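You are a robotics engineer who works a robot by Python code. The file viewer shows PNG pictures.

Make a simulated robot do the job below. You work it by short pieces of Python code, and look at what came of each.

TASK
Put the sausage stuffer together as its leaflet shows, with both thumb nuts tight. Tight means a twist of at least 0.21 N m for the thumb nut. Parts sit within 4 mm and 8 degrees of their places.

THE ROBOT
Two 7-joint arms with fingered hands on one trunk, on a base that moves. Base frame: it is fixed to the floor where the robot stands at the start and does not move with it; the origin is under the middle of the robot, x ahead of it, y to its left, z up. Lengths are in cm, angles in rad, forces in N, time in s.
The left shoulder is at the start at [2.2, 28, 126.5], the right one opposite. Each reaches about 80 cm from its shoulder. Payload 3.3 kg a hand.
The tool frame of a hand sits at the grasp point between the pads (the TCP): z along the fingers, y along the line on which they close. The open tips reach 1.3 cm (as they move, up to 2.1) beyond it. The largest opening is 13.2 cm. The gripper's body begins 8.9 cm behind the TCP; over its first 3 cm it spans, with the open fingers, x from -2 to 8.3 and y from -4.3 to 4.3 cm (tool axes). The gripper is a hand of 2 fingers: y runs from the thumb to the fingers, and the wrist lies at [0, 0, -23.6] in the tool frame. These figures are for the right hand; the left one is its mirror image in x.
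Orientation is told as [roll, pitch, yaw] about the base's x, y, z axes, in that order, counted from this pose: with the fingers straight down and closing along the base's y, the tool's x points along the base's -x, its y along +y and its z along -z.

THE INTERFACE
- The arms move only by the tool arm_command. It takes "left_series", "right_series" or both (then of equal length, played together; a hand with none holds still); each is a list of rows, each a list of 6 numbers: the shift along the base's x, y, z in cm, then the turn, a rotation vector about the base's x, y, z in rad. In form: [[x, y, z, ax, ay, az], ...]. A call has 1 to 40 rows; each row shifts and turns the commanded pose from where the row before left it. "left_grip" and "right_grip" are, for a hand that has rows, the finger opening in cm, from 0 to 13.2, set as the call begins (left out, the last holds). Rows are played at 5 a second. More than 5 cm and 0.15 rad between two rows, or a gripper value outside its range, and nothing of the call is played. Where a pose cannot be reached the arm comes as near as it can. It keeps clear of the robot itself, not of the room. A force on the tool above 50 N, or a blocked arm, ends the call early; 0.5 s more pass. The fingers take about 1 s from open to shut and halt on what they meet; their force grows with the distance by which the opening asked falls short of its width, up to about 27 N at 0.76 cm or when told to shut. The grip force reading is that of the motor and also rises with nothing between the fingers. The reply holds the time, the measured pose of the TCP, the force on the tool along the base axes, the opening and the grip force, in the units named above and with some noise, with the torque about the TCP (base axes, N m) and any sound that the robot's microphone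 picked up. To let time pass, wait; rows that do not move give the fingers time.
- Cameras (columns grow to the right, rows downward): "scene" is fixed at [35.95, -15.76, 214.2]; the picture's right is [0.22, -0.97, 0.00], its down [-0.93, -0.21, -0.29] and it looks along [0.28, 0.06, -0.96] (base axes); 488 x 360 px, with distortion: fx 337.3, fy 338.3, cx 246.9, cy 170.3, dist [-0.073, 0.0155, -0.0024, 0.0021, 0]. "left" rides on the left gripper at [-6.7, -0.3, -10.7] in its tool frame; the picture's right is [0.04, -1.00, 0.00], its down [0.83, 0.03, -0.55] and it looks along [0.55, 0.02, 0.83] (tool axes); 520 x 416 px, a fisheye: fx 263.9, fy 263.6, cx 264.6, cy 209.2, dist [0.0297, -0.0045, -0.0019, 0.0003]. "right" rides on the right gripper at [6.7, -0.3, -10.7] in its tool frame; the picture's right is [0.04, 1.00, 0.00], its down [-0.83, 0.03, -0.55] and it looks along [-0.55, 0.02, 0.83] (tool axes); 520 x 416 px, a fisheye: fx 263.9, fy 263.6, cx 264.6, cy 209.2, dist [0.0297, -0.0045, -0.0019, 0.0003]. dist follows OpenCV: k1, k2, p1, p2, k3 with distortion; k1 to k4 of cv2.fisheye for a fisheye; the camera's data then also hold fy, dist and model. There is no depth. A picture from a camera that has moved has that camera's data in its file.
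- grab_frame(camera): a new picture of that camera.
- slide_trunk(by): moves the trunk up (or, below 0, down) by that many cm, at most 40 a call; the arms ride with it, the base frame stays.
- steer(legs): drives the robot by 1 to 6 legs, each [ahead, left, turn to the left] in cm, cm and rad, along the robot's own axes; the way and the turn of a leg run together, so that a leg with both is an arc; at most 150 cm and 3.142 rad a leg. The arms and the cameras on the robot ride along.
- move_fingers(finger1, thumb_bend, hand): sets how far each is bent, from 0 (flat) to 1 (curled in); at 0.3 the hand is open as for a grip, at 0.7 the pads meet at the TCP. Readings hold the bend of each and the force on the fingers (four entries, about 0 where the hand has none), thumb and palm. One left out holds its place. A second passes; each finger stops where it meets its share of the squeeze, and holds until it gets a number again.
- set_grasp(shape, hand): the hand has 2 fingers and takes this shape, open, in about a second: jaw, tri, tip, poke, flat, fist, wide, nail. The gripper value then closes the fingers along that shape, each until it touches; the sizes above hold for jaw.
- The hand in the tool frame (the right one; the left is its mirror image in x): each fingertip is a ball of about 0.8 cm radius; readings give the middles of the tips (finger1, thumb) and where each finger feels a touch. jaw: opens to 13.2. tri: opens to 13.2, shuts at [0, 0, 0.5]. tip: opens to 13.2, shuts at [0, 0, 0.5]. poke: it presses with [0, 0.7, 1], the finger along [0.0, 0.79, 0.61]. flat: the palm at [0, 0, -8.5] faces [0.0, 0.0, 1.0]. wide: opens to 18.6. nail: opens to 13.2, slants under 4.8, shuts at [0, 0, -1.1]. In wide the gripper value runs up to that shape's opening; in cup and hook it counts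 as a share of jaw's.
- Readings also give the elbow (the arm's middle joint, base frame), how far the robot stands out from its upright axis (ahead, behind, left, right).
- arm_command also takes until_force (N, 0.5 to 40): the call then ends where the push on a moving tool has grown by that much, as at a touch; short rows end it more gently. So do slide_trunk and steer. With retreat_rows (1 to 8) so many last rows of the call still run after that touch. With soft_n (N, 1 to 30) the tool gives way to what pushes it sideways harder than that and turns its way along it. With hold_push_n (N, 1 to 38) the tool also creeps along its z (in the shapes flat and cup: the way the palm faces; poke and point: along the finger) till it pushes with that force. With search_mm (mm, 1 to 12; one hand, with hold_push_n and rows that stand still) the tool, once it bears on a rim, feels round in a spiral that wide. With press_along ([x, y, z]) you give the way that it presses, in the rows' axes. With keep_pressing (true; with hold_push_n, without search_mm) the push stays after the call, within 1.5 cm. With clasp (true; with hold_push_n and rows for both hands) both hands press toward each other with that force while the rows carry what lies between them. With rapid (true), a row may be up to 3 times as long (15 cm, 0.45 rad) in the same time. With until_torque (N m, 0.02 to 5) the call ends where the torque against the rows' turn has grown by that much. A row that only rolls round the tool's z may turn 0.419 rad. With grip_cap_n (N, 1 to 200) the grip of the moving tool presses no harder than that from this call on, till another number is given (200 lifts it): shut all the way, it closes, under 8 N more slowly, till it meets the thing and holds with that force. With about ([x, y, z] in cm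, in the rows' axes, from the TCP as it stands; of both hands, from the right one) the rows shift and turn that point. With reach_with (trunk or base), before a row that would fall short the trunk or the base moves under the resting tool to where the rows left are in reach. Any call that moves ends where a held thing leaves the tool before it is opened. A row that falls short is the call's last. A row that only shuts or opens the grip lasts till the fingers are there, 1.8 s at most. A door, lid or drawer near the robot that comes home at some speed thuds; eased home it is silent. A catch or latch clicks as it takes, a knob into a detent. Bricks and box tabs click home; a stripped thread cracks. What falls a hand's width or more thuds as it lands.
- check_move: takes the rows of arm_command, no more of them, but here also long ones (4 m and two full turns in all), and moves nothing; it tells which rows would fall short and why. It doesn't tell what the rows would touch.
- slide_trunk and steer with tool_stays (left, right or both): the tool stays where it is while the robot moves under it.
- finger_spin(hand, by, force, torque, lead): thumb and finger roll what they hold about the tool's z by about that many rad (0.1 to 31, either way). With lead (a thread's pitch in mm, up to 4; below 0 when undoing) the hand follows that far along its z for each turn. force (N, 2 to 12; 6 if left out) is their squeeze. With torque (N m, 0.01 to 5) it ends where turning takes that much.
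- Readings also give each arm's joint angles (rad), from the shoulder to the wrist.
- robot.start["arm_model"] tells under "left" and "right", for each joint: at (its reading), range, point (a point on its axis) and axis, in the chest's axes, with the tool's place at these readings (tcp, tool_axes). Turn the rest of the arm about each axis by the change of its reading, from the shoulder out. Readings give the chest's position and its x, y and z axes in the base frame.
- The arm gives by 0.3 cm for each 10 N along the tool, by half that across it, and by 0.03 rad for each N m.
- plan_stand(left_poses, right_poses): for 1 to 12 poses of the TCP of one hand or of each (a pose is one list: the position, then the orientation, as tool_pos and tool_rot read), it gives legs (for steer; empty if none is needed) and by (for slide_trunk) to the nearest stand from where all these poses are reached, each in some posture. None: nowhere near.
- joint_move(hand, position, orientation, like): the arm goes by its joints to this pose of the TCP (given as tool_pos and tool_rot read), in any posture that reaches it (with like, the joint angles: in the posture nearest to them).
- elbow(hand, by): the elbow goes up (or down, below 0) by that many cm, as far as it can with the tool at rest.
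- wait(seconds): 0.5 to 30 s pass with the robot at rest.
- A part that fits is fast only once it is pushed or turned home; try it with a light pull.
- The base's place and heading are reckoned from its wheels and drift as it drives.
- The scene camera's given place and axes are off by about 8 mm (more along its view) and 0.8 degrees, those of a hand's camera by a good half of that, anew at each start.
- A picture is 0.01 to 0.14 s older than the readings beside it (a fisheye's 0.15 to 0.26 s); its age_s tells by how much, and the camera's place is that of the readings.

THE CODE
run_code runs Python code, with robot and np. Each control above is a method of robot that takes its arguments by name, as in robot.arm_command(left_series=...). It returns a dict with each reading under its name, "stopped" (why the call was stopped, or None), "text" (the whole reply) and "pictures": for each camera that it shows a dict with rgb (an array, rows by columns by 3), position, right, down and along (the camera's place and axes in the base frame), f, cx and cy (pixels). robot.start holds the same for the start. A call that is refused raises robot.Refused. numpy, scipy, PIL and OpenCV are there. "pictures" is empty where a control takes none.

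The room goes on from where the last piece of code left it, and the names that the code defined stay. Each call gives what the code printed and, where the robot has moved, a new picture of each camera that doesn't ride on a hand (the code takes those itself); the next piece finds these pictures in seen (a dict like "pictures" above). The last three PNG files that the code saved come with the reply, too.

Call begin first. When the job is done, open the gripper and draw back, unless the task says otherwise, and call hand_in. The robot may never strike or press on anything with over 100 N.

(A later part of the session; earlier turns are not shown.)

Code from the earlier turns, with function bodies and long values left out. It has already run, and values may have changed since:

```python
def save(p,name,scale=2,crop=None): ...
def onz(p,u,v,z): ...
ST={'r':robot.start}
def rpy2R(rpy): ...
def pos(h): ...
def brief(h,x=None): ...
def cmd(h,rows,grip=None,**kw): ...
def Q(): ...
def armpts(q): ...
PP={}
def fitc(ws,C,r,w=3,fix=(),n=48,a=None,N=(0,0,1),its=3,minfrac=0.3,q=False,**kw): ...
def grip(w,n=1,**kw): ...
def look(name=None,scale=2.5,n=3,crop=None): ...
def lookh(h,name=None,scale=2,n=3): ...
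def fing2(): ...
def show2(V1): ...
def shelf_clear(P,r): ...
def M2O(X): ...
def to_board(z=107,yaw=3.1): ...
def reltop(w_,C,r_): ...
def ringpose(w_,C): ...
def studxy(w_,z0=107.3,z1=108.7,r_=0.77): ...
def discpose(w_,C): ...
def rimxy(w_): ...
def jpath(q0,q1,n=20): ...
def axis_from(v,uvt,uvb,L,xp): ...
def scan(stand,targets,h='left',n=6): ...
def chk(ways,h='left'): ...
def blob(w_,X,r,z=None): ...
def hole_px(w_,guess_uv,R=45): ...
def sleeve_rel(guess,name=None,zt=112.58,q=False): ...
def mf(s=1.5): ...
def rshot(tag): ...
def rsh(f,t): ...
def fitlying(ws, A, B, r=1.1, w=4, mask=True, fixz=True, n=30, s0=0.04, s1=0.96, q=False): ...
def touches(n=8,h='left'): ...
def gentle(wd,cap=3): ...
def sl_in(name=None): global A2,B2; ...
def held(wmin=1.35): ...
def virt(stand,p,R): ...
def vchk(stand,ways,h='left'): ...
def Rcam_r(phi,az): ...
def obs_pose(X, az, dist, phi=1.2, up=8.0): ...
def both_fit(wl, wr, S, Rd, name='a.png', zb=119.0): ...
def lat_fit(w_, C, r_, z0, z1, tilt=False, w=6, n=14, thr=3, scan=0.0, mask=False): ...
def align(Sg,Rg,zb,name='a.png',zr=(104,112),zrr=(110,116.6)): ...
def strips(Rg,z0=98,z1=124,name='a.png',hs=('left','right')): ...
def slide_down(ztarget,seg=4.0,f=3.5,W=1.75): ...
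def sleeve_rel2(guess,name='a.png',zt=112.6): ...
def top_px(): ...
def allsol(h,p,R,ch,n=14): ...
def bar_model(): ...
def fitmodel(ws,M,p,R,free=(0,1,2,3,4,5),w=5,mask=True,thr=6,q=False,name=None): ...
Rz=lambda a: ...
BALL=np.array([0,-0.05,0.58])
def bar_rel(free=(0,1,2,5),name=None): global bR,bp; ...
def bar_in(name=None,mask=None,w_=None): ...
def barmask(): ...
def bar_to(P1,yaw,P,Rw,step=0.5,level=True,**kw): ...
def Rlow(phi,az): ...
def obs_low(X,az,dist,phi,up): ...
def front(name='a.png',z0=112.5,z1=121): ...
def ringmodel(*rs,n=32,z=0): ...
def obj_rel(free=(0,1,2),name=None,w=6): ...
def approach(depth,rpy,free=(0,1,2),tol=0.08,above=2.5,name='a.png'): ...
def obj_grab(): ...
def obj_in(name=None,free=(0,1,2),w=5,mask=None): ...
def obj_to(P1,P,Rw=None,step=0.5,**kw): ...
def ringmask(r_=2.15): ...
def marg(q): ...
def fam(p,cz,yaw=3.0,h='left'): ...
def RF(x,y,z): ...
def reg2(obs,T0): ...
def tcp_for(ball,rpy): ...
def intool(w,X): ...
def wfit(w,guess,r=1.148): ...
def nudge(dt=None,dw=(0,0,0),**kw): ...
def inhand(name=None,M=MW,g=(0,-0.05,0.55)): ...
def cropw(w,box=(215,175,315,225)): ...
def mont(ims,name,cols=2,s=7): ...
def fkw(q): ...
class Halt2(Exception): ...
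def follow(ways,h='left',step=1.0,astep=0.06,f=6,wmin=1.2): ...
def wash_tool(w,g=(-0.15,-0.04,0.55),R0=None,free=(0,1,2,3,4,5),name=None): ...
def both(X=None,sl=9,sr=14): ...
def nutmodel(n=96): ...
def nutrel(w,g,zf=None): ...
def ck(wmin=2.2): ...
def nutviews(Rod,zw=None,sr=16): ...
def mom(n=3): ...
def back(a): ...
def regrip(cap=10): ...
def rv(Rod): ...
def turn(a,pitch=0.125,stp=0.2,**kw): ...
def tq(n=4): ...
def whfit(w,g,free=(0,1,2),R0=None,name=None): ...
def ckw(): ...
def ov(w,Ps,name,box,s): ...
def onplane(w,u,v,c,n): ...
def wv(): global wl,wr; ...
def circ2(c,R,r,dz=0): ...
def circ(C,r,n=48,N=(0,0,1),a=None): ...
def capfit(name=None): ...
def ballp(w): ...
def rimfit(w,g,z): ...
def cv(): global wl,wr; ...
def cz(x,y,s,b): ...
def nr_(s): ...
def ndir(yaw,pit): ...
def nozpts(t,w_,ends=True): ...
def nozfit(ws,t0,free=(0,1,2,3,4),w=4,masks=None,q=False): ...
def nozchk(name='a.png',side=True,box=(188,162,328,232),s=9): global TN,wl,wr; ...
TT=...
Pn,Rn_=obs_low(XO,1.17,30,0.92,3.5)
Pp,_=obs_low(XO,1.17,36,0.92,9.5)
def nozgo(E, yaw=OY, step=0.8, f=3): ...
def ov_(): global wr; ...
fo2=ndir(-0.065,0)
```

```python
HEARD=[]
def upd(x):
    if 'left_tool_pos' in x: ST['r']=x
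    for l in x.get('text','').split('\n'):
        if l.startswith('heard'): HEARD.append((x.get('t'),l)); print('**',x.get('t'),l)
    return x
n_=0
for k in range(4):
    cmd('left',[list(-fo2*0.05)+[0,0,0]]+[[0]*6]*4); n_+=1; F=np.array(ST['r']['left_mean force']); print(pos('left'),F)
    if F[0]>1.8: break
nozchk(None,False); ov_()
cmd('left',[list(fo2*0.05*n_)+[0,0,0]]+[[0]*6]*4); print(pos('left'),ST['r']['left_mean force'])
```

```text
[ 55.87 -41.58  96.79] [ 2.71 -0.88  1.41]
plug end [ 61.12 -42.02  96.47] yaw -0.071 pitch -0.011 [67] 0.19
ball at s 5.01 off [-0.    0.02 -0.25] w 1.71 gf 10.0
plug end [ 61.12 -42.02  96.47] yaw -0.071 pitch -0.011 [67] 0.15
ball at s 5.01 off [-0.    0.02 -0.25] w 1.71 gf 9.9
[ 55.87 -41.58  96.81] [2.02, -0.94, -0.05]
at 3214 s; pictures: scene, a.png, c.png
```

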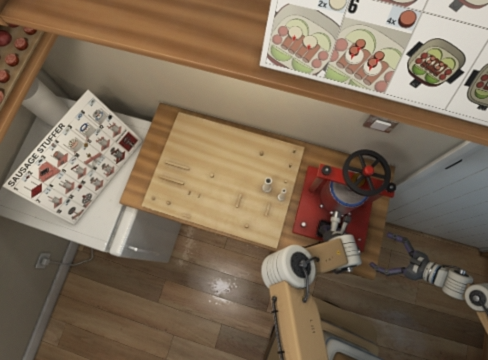

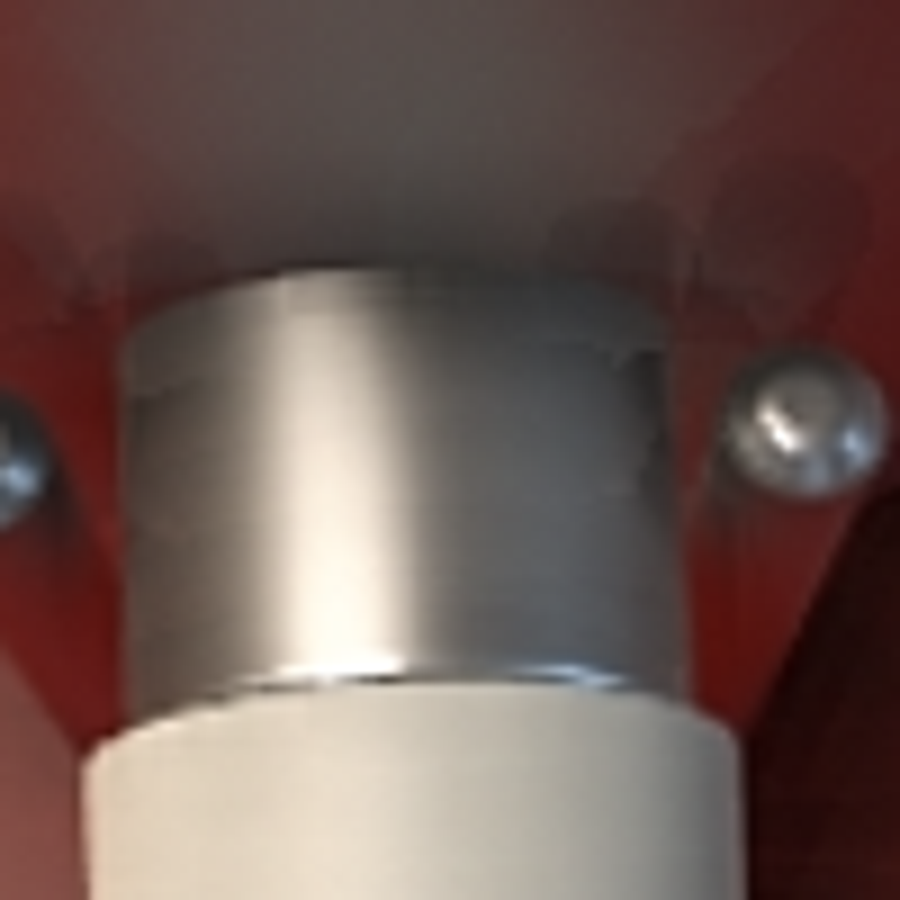

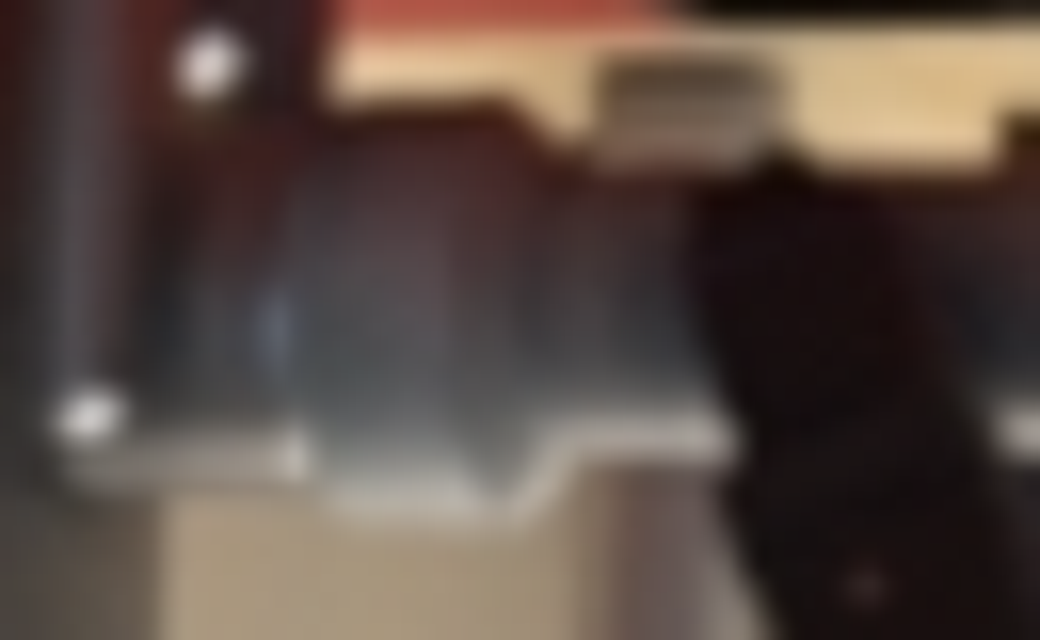

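```python
cmd('left',[list(fo2*0.08)+[0,0,0]]+[[0]*6]*3); print(ST['r']['left_mean force'])
grip(2.4,3); grip(4.2,4); brief('left')
cmd('left',[list(-fo2*0.25+[0,0,0.8])+[0,0,0]]*8+[[0]*6]*2,until_force=4); brief('left')
wl=look('a.png',2); wr=lookh('right',None); save(wr,'c.png',6,crop=(195,145,380,260))
TNo=nozfit([wl],TN,w=5); TNo2=nozfit([wl,wr],TNo,w=3)
```

```text
[0.21, -1.39, 1.62]
left t 3217.9 pos [55.84, -41.3, 96.83] rot [-0.002, -0.452, -0.074] F [0.5, 0.1, -0.5] M [-0.01, 0.0, -0.01] w 4.17 gf 0.1 stop: None
left t 3221.2 pos [53.85, -41.24, 103.23] rot [-0.002, -0.452, -0.074] F [0.5, -0.3, 0.0] M [0.01, -0.01, -0.05] w 4.17 gf 0.0 stop: None
plug end [ 60.97 -41.94  96.69] yaw -0.072 pitch 0.002 [70] 0.16
plug end [ 60.97 -41.93  96.71] yaw -0.072 pitch 0.006 [70, 52] 0.14
at 3222 s; pictures: scene, a.png, c.png
```

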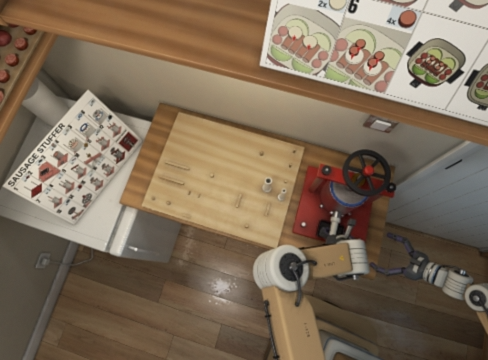

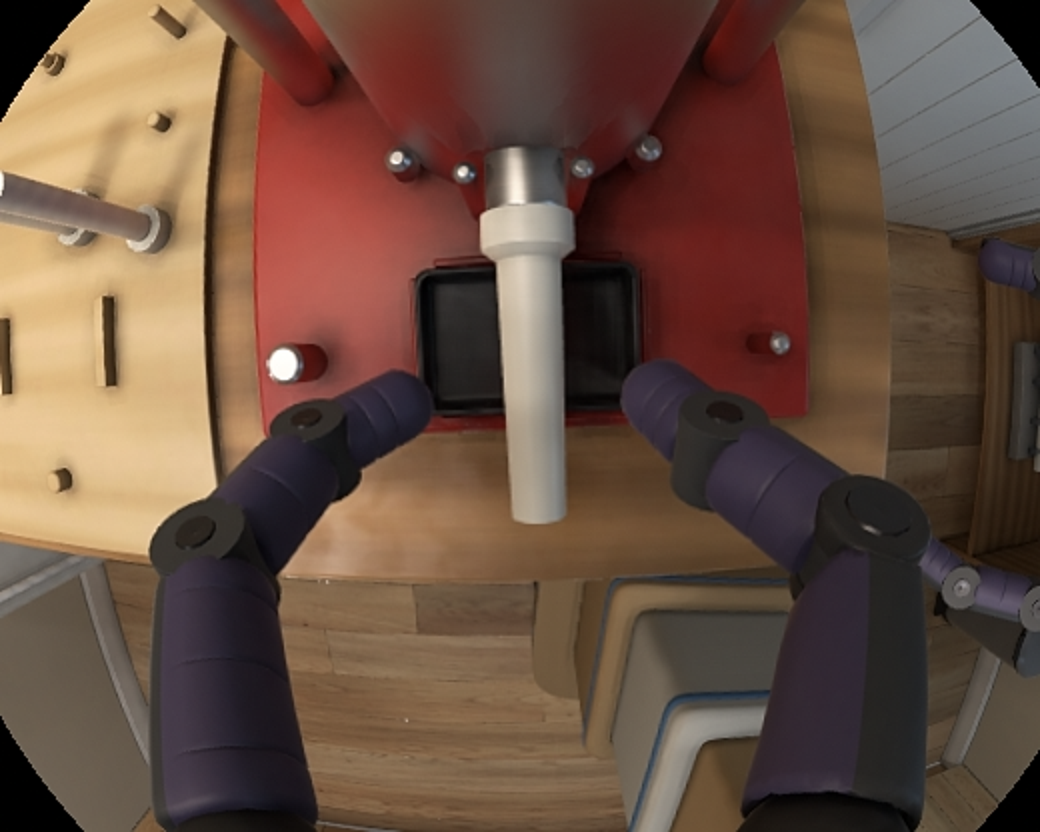

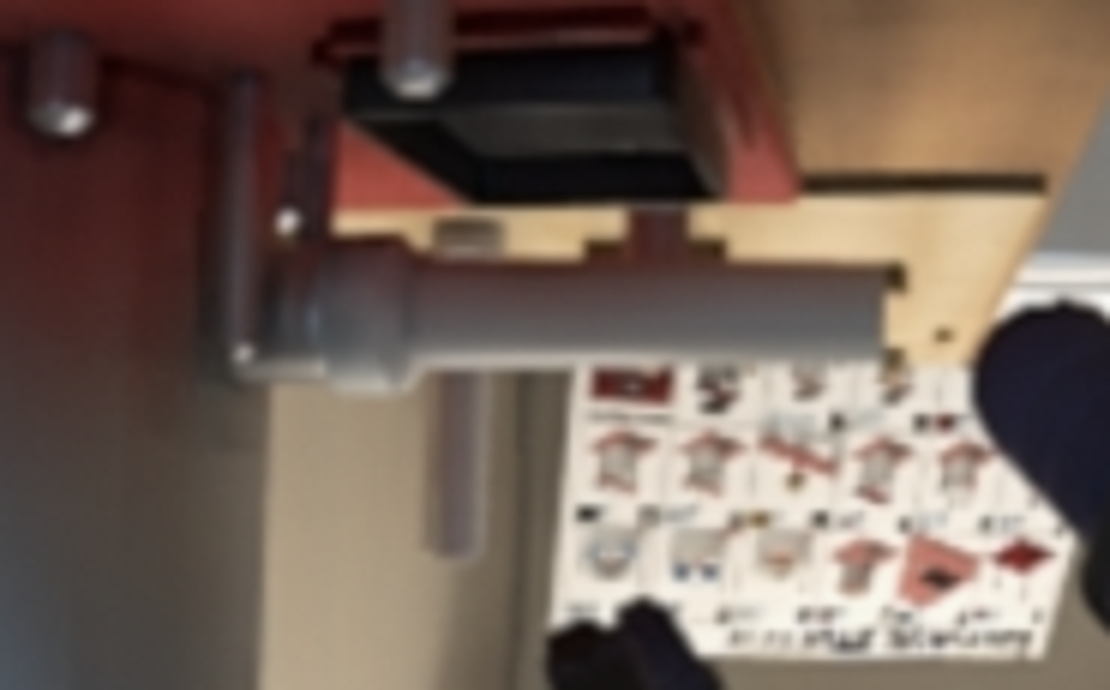

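```python
TT=reg2([(wl,'pegL',284,363),(wl,'pegR',780,343),(wl,'pinL',464,172),(wl,'pinR',582,167),(wl,'pNL',399,159),(wl,'pNR',649,148)],TT)
S_=M2O(PP['SP']); print(S_)
for az in (-0.1,0.1,-0.3):
    CP=[0,-0.42,az]; RC=rpy2R(CP)
    chk([(np.array([52,-41.3,115]),RC),(np.array([53,-41.3,129]),RC),(tcp_for(S_+[0,0,3.2],CP),RC),(tcp_for(S_+[0,0,1.2],CP),RC)])
Pc,Rc=obs_low(S_,0.95,30,1.0,0); Pc2,_=obs_low(S_,0.95,39,1.0,0); print(Pc,Pc2)
chk([(Pp,Rn_),(np.array([46,-68,112]),Rn_),(Pc2,Rc),(Pc,Rc)],'right')
```

```text
T [-0.928 -1.006 -0.022  0.001] res [-1.2  0.2  0.  -0.5  0.6 -0.2  0.2  0.1  0.3  0.1 -0.7  0.6]
[ 68.55  -42.439 125.152]
every row is in reach
every row is in reach
every row is in reach
[ 58.198 -56.399 125.009] [ 52.963 -63.72  125.009]
every row is in reach
at 3222 s; pictures: scene
```

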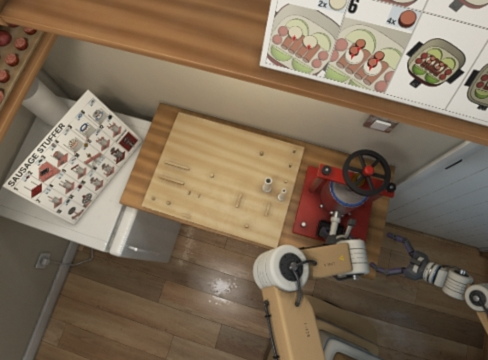

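```python
follow([(Pp,Rn_),(np.array([46,-68,112]),Rn_),(Pc2,Rc),(Pc,Rc)],'right',step=2.0,astep=0.08,f=6,wmin=0)
CP=[0,-0.42,-0.1]; RC=rpy2R(CP)
follow([(np.array([52,-41.3,115]),RC),(np.array([53,-41.3,129.5]),RC),(np.array([62,-42,129.7]),RC)],step=2.0,f=5,wmin=0)
print(ST['r']['left_elbow'],shelf_clear(armpts(Q())[3:6],6.5))
follow([(tcp_for(S_+[0,0,3.6],CP),RC)],step=1.0,f=4,wmin=0)
print(ST['r']['left_elbow'],shelf_clear(armpts(Q())[3:6],6.5))
cmd('left',[[0]*6]*2)
wl=look('a.png',2); wr=lookh('right',None); save(wr,'c.png',8,crop=(190,160,320,255))
```

```text
[33.9, -26.7, 157.02] 6.63467662454198
[35.93, -32.33, 154.87] 2.645901861524292
at 3262 s; pictures: scene, a.png, c.png
```

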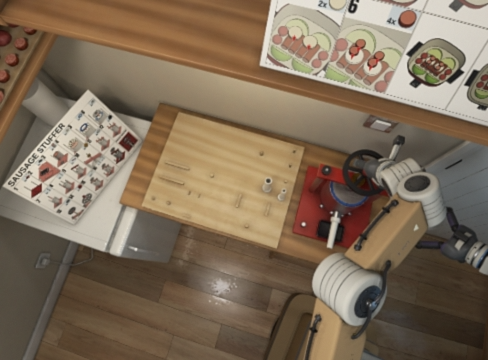

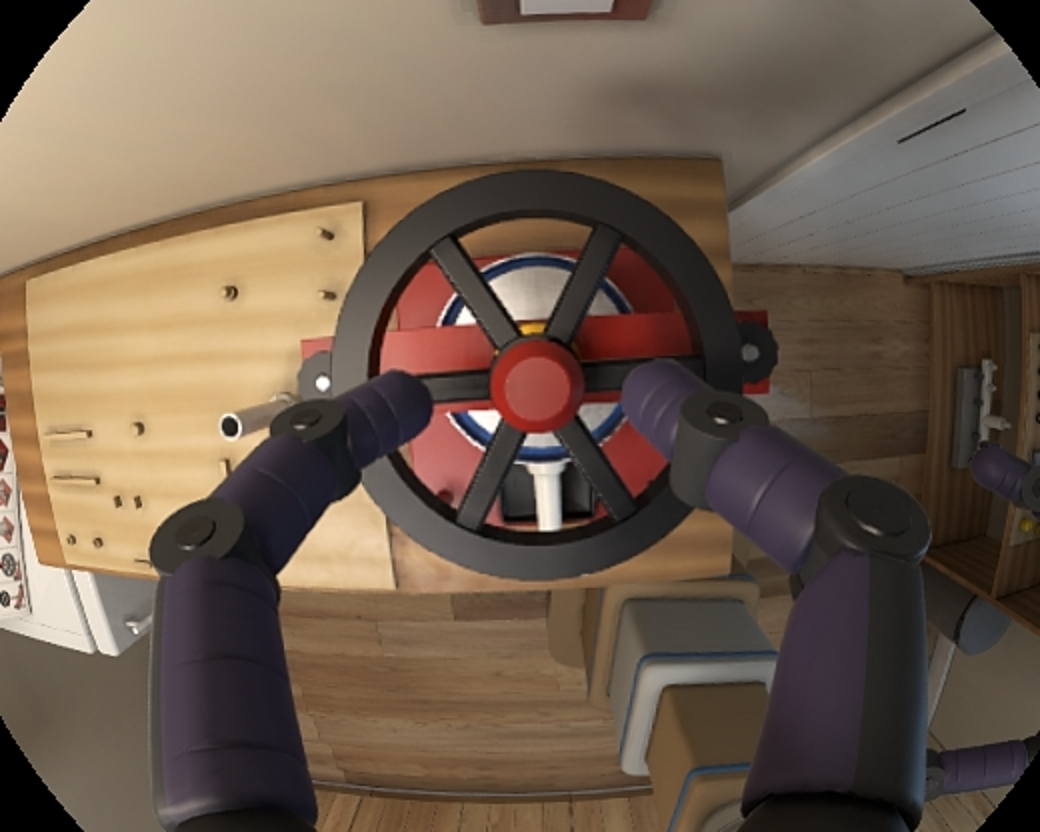

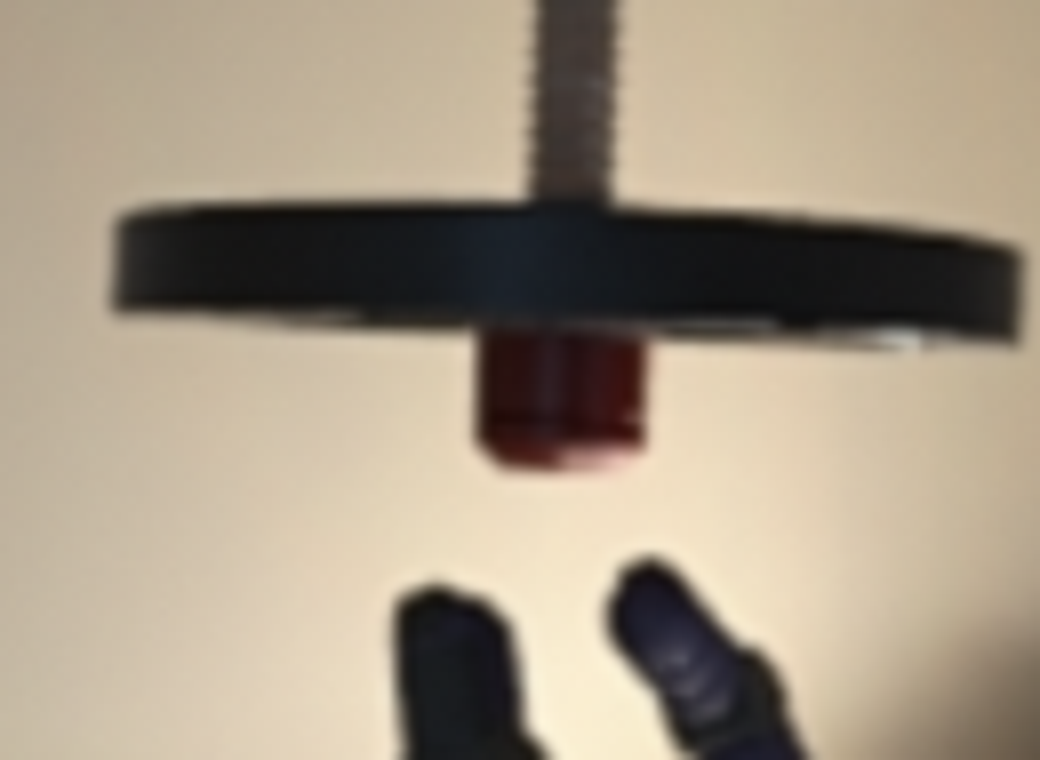

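```python
g0=np.array(onz(wl,537/2,384/2,125.7)).reshape(-1)
zc=fitc([wl],g0,1.32,w=3,fix=(2,)); b=ballp(wl); print('ball',b)
d_=zc[:3]-b
cmd('left',[[d_[0],d_[1],0,0,0,0]]+[[0]*6]*4,grip=0.0,grip_cap_n=8); brief('left')
cmd('left',[[0,0,-0.15,0,0,0]]*16+[[0]*6]*2,until_force=2.5); brief('left')
for k in range(8):
    cmd('left',[[0,0,-0.07,0,0,0]]+[[0]*6]*3); F=np.array(ST['r']['left_mean force']); print(pos('left'),F)
    if F[2]>8: break
wl=look(None); save(wl,'a.png',4,crop=(140,90,400,290)); wr=lookh('right',None); save(wr,'c.png',8,crop=(190,160,320,255))
```

```text
[ 68.524 -42.538 125.7     1.29 ] views 1 pts 47 mad 0.1
ball [ 68.533 -42.28  128.541]
left t 3263.5 pos [68.37, -42.56, 129.05] rot [0.01, -0.425, -0.111] F [0.6, 0.4, 0.8] M [0.01, -0.04, -0.02] w 0.43 gf 0.1 stop: None
left t 3266.3 pos [68.27, -42.55, 127.83] rot [0.01, -0.425, -0.111] F [-0.8, 0.5, 0.2] M [-0.02, -0.01, 0.03] w 0.0 gf 7.3 stop: stopped in row 12 (left hand): the force on the tool changed by as much as was asked; the commanded pose now lies on the row's line, as far along as the tool got
[ 68.32 -42.52 127.71] [-0.08 -0.1   0.64]
[ 68.29 -42.52 127.7 ] [ 0.44 -0.17  3.25]
[ 68.29 -42.52 127.7 ] [0.49 0.01 3.13]
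[ 68.33 -42.51 127.69] [-0.29 -0.16  4.65]
[ 68.3  -42.53 127.69] [ 0.1  -0.29  7.37]
** 3271.9 heard: snap
[ 68.31 -42.53 127.69] [ 0.64 -0.21  8.82]
at 3273 s; pictures: scene, a.png, c.png
```

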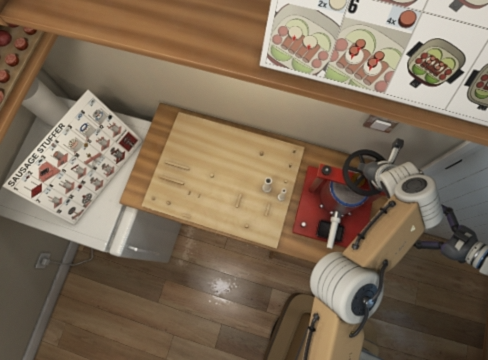

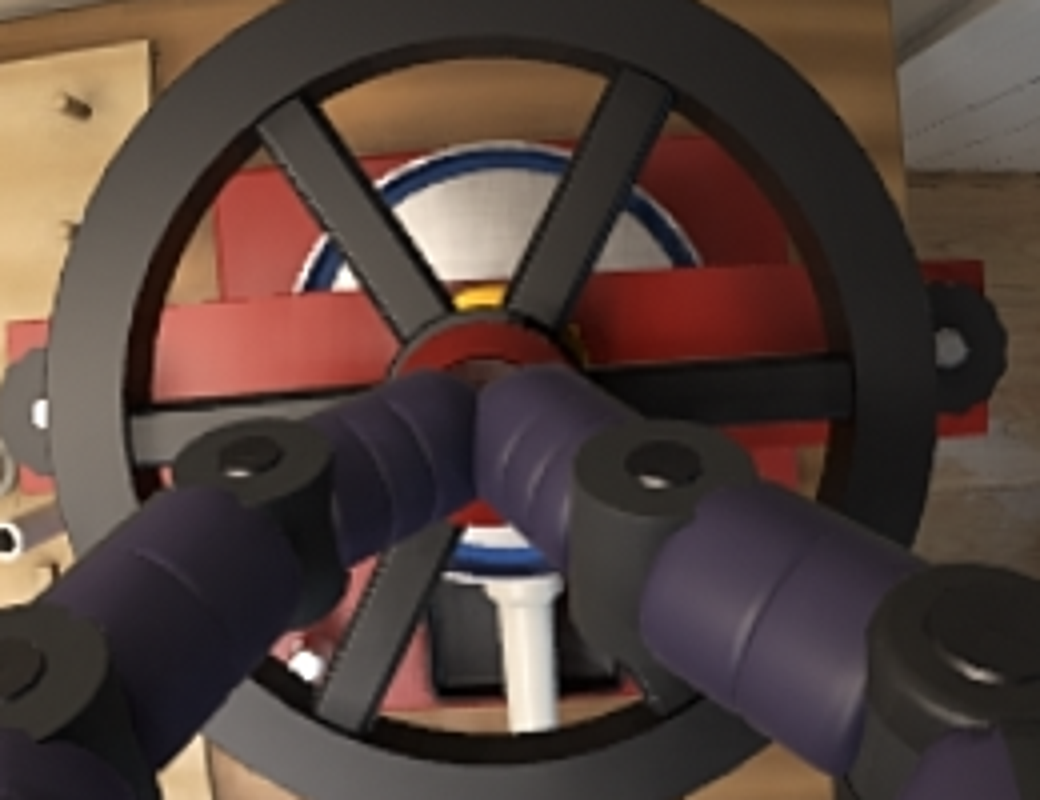

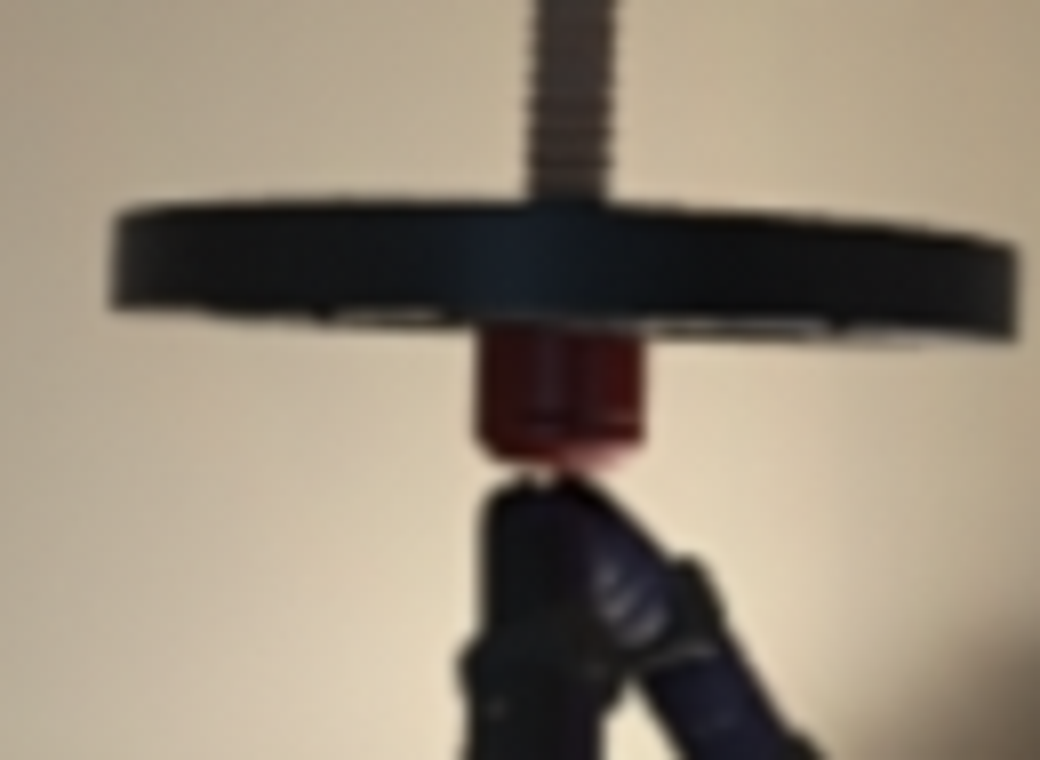

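```python
for k in range(8):
    cmd('left',[[0,0,-0.07,0,0,0]]+[[0]*6]*3); F=np.array(ST['r']['left_mean force']); print(pos('left'),F)
    if F[2]>15.5: break
upd(robot.wait(seconds=1))
wr=lookh('right',None); save(wr,'b.png',8,crop=(190,160,320,255))
cmd('left',[[0,0,0.25,0,0,0]]*10+[[0]*6]*2); brief('left')
grip(4.5,4)
wl=look(None); save(wl,'a.png',4,crop=(140,90,400,290)); wr=lookh('right',None); save(wr,'c.png',8,crop=(190,160,320,255))
```

```text
[ 68.31 -42.54 127.69] [-0.17 -0.12  9.6 ]
[ 68.33 -42.54 127.68] [-0.32  0.4  11.5 ]
[ 68.32 -42.54 127.68] [-0.21  0.72 13.63]
[ 68.32 -42.55 127.68] [-0.38  0.77 13.42]
[ 68.29 -42.55 127.68] [ 0.96  1.08 15.96]
left t 3281.4 pos [68.35, -42.51, 129.51] rot [0.008, -0.422, -0.107] F [-0.9, 0.3, 0.1] M [0.01, -0.01, 0.01] w 0.0 gf 8.2 stop: None
at 3284 s; pictures: scene, b.png, a.png, c.png
```

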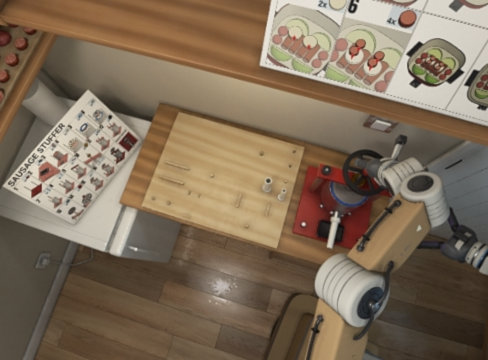

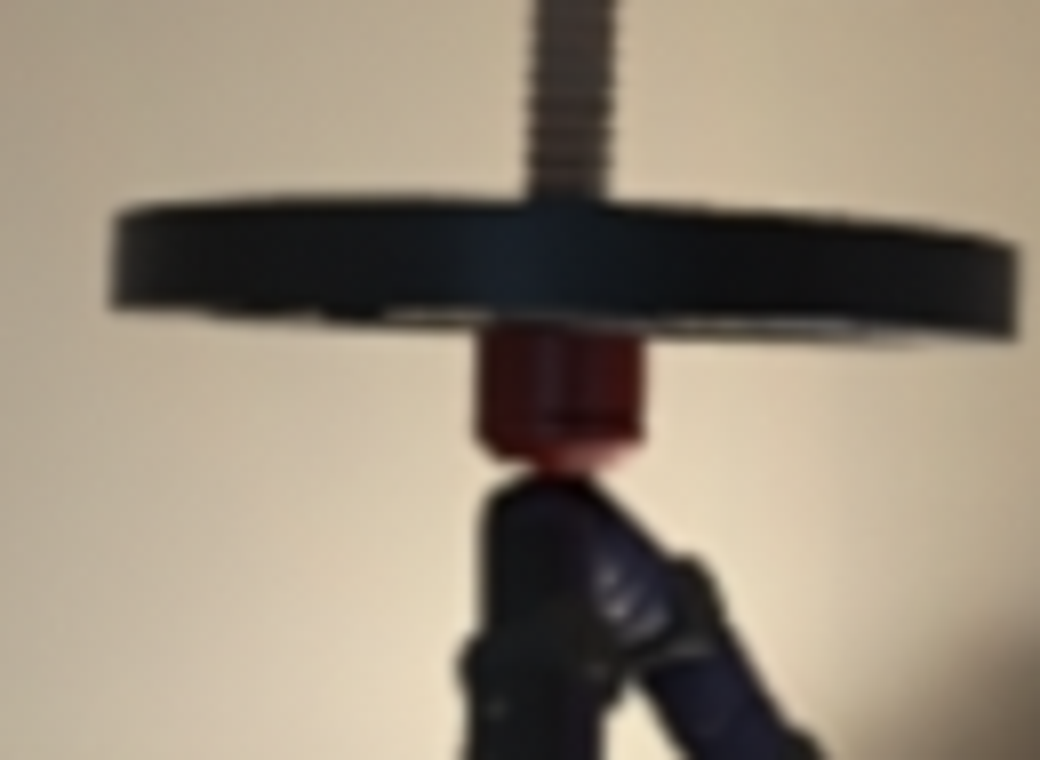

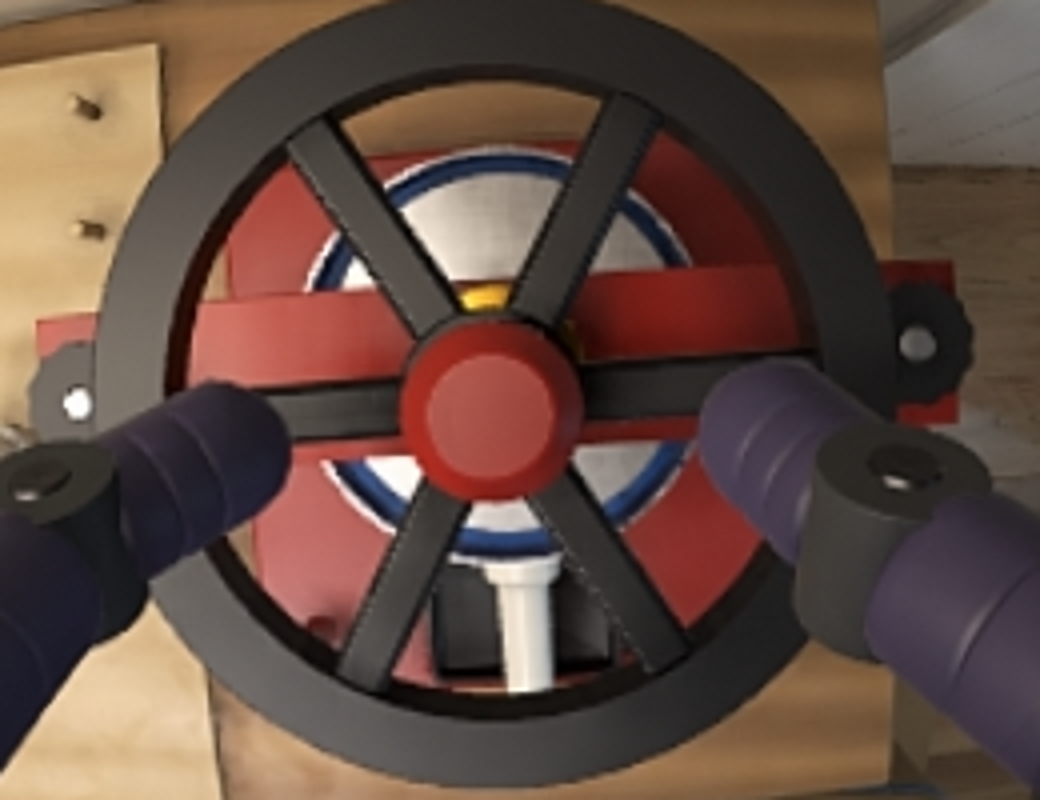

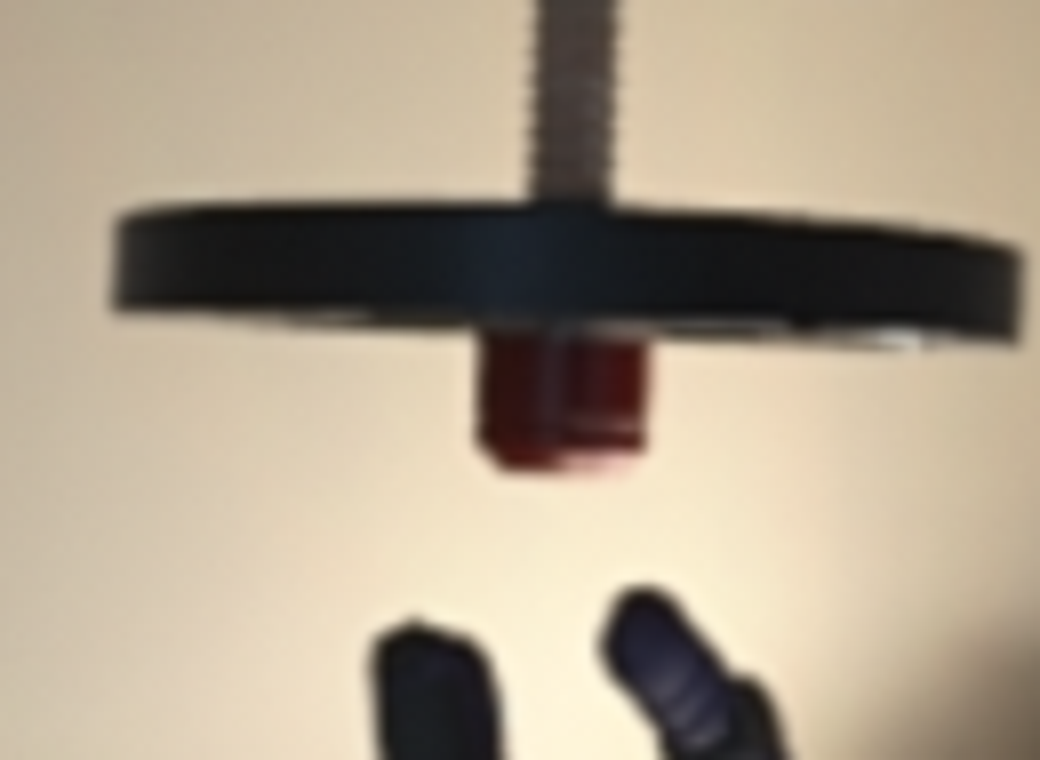

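```python
b=ballp(wl); zc=fitc([wl],[b[0],b[1],125.7],1.3,w=6,fix=(2,)); d_=zc[:3]-b; print(d_)
dz=125.85-pos('left')[2]
cmd('left',[[d_[0],d_[1],0,0,0,0]]+[[0,0,dz/10,0,0,0]]*10+[[0]*6]*2,grip=3.8,until_force=3); brief('left')
w_=look(None); b=ballp(w_); zc=fitc([w_],[b[0],b[1],125.7],1.3,w=6,fix=(2,)); print('rel',zc[:3]-b)
save(w_,'a.png',4,crop=(140,90,400,290))
```

```text
[ 68.572 -42.44  125.7     1.295] views 1 pts 46 mad 0.14
[-0.009  0.151 -3.26 ]
left t 3286.9 pos [68.44, -42.41, 125.77] rot [0.008, -0.422, -0.107] F [-0.2, 0.5, 0.3] M [0.01, -0.03, 0.0] w 3.7 gf 0.1 stop: None
[ 68.537 -42.535 125.7     1.317] views 1 pts 45 mad 0.3
rel [-0.133 -0.055  0.48 ]
at 3287 s; pictures: scene, a.png
```

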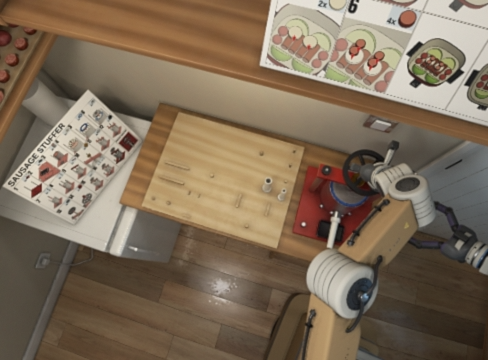

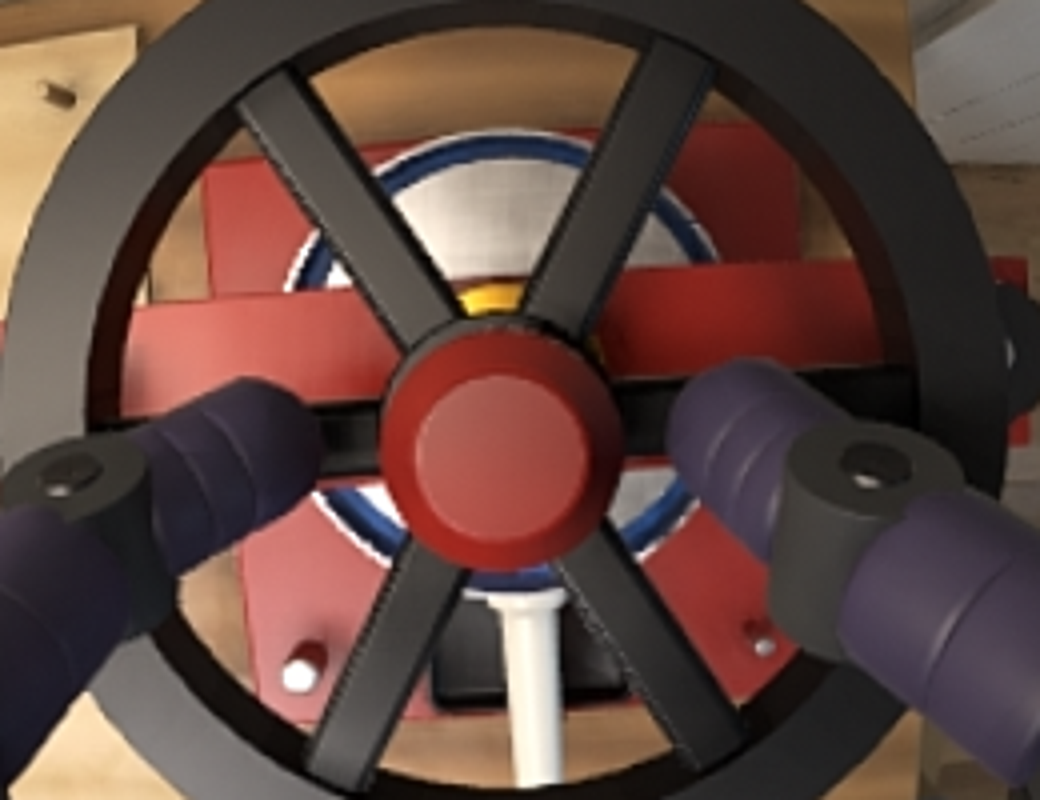

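```python
cmd('left',[[-0.1,-0.04,0,0,0,0]]+[[0]*6]*2)
gentle(2.6,cap=4); upd(robot.wait(seconds=2)); print(ST['r']['left_mean force'],ST['r']['left_width'],ST['r']['left_grasp_force'])
for k in range(7):
    cmd('left',[[0,0,0.05,0,0,0]]+[[0]*6]*2); upd(robot.wait(seconds=1.5)); F=np.array(ST['r']['left_mean force']); print(pos('left'),F)
    if F[2]<-1.1: break
wr=lookh('right',None); save(wr,'c.png',8,crop=(190,160,320,255))
```

```text
[-0.23, 0.29, -0.07] 1.95 4.1
[ 68.21 -42.49 125.86] [-0.83  0.3  -2.16]
at 3297 s; pictures: scene, c.png
```

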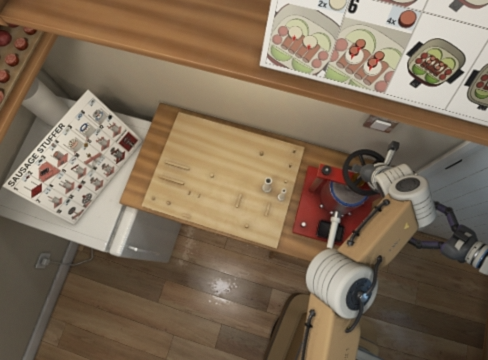

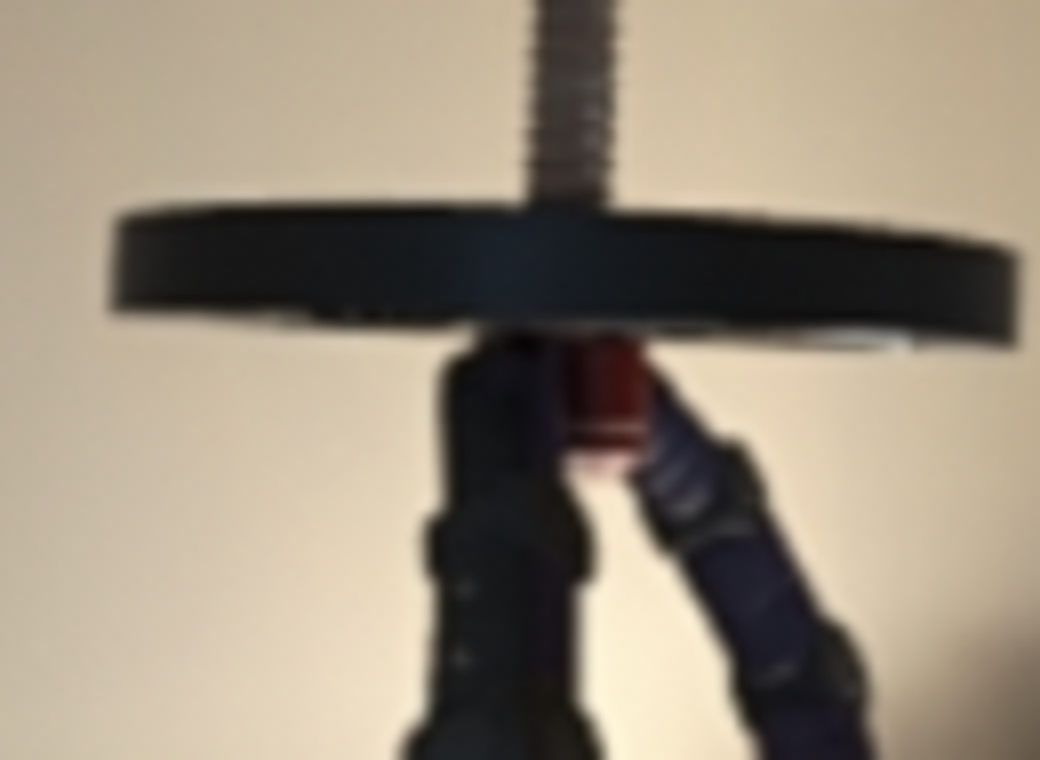

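```python
cmd('left',[[0,0,-0.06,0,0,0]]+[[0]*6]*2)
grip(2.9,3); grip(3.9,3); brief('left')
def press(h='left',fmax=13,stp=0.07,n=22,d=(0,0,-1)):
    d=np.array(d,float); out=[]
    for k in range(n):
        cmd(h,[list(d*stp)+[0,0,0]]+[[0]*6]*3); F=np.array(ST['r'][h+'_mean force']); out.append(round(float(-F@d),1))
        if -F@d>fmax or ST['r']['stopped'] or np.linalg.norm(F-(F@d)*d)>7: break
    print('push',out,'F',F,'pos',pos(h),'touch',ST['r'].get(h+'_touch'))
cmd('left',[[0,0,-0.1,0,0,0]]*3+[[0]*6]*2,until_force=2.5); brief('left')
press()
w_=look(None); save(w_,'a.png',4,crop=(140,90,400,290)); wr=lookh('right',None); save(wr,'c.png',8,crop=(190,160,320,255))
cmd('left',[[0,0,0.15,0,0,0]]*4+[[0,0,0.4,0,0,0]]*9+[[0]*6]*2); brief('left')
```

```text
left t 3300.4 pos [68.12, -42.43, 125.82] rot [0.006, -0.421, -0.107] F [-0.2, 0.3, -0.1] M [0.01, 0.01, 0.0] w 3.92 gf 0.0 stop: None
left t 3301.6 pos [68.05, -42.43, 125.65] rot [0.006, -0.421, -0.107] F [0.0, 0.1, 0.2] M [0.0, 0.02, 0.0] w 3.92 gf 0.1 stop: None
push [0.3, 0.0, 0.5, 0.1, 3.2, 5.8, 7.8, 7.9, 8.2, 10.3, 9.7, 12.0, 11.8, 12.3, 14.1] F [-0.79 -0.21 14.09] pos [ 68.25 -42.59 125.27] touch [[0.52, 2.17, 1.29], [0.54, -2.84, 1.34]]
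left t 3320.4 pos [68.29, -42.3, 128.69] rot [0.009, -0.419, -0.108] F [0.0, 0.2, 0.3] M [-0.03, 0.02, 0.0] w 3.98 gf 0.1 stop: None
at 3320 s; pictures: scene, a.png, c.png
```

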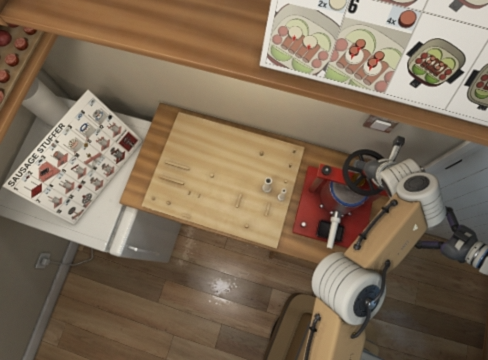

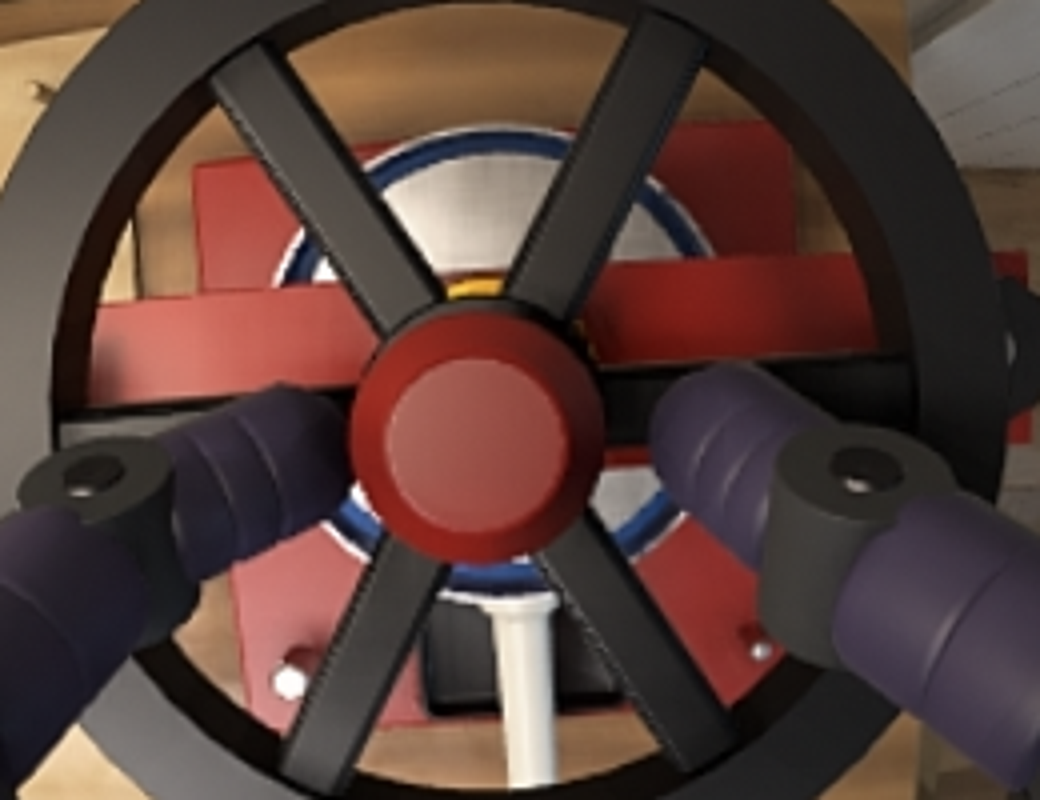

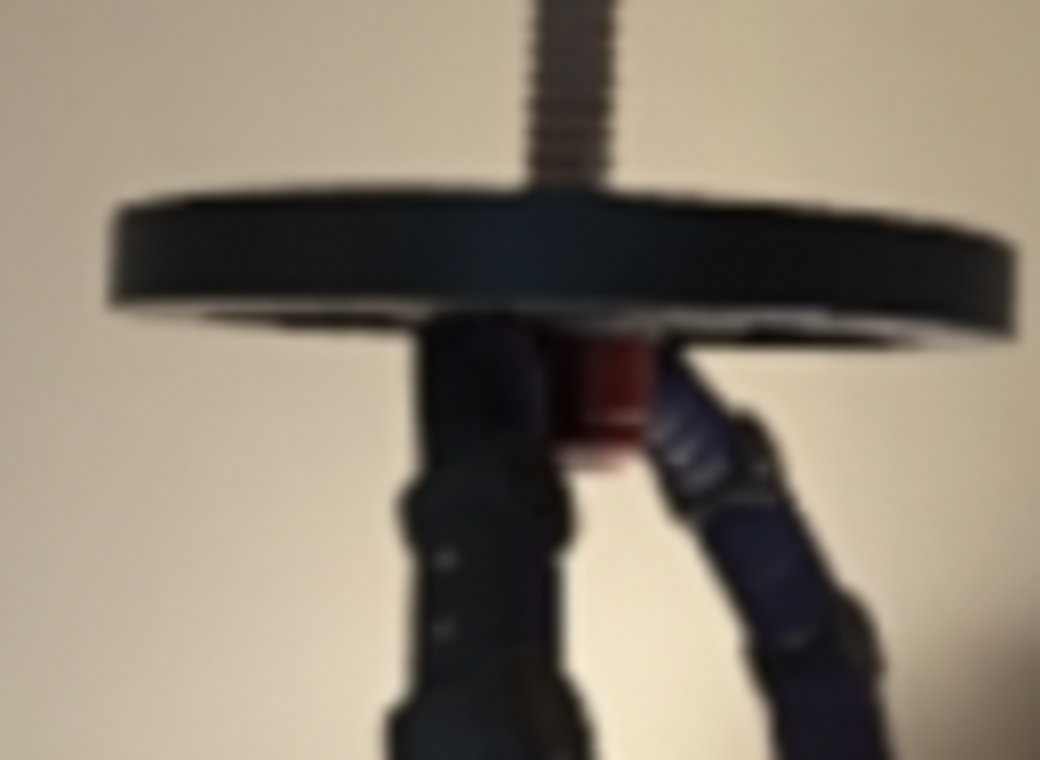

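```python
wr=lookh('right',None); save(wr,'c.png',5,crop=(160,90,340,255))
follow([(np.array([58,-38,129.5]),RC),(np.array([52,-24,122]),RC)],step=1.5,f=5,wmin=0); brief('left')
BU=np.array([68.55,-42.48,117.1])
for az in (0.2,0.35,0.5):
  for ph in (1.2,):
    Rb=rpy2R([0,-ph,az]); f_=np.array([np.cos(az),np.sin(az),0]); Pb=BU-Rb@np.array(BALL)
    print(az,ph,end=' ')
    chk([(Pc2,Rc),(Pb-f_*16+[0,0,2],Rb),(Pb-f_*8+[0,0,0.8],Rb),(Pb,Rb)],'right')
```

```text
left t 3333.2 pos [51.89, -24.09, 121.99] rot [-0.001, -0.425, -0.092] F [-0.9, -0.5, -0.4] M [-0.02, -0.03, 0.01] w 3.98 gf 0.2 stop: None
0.2 1.2 right hand would fall short: row 2, 3, 4 (row 2: the arm would meet the robot's body; short by 4.9 cm and 0.192 rad; no clear posture reaches the last pose from here; it does with the base 0.0 cm ahead and 20.0 to the left; with reach_with the robot looks for a place from which the rows are in reach)
0.35 1.2 right hand would fall short: row 2, 3, 4 (row 2: the arm would meet the robot's body; short by 2.0 cm and 0.07 rad; no clear posture reaches the last pose from here; it does with the base 14.1 cm ahead and 14.1 to the left; with reach_with the robot looks for a place from which the rows are in reach)
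0.5 1.2 right hand would fall short: row 3, 4 (row 3: the arm would meet the robot's body; short by 5.1 cm and 0.0 rad; no clear posture reaches the last pose from here; it does with the base 14.1 cm ahead and 14.1 to the left; with reach_with the robot looks for a place from which the rows are in reach)
at 3333 s; pictures: scene, c.png
```

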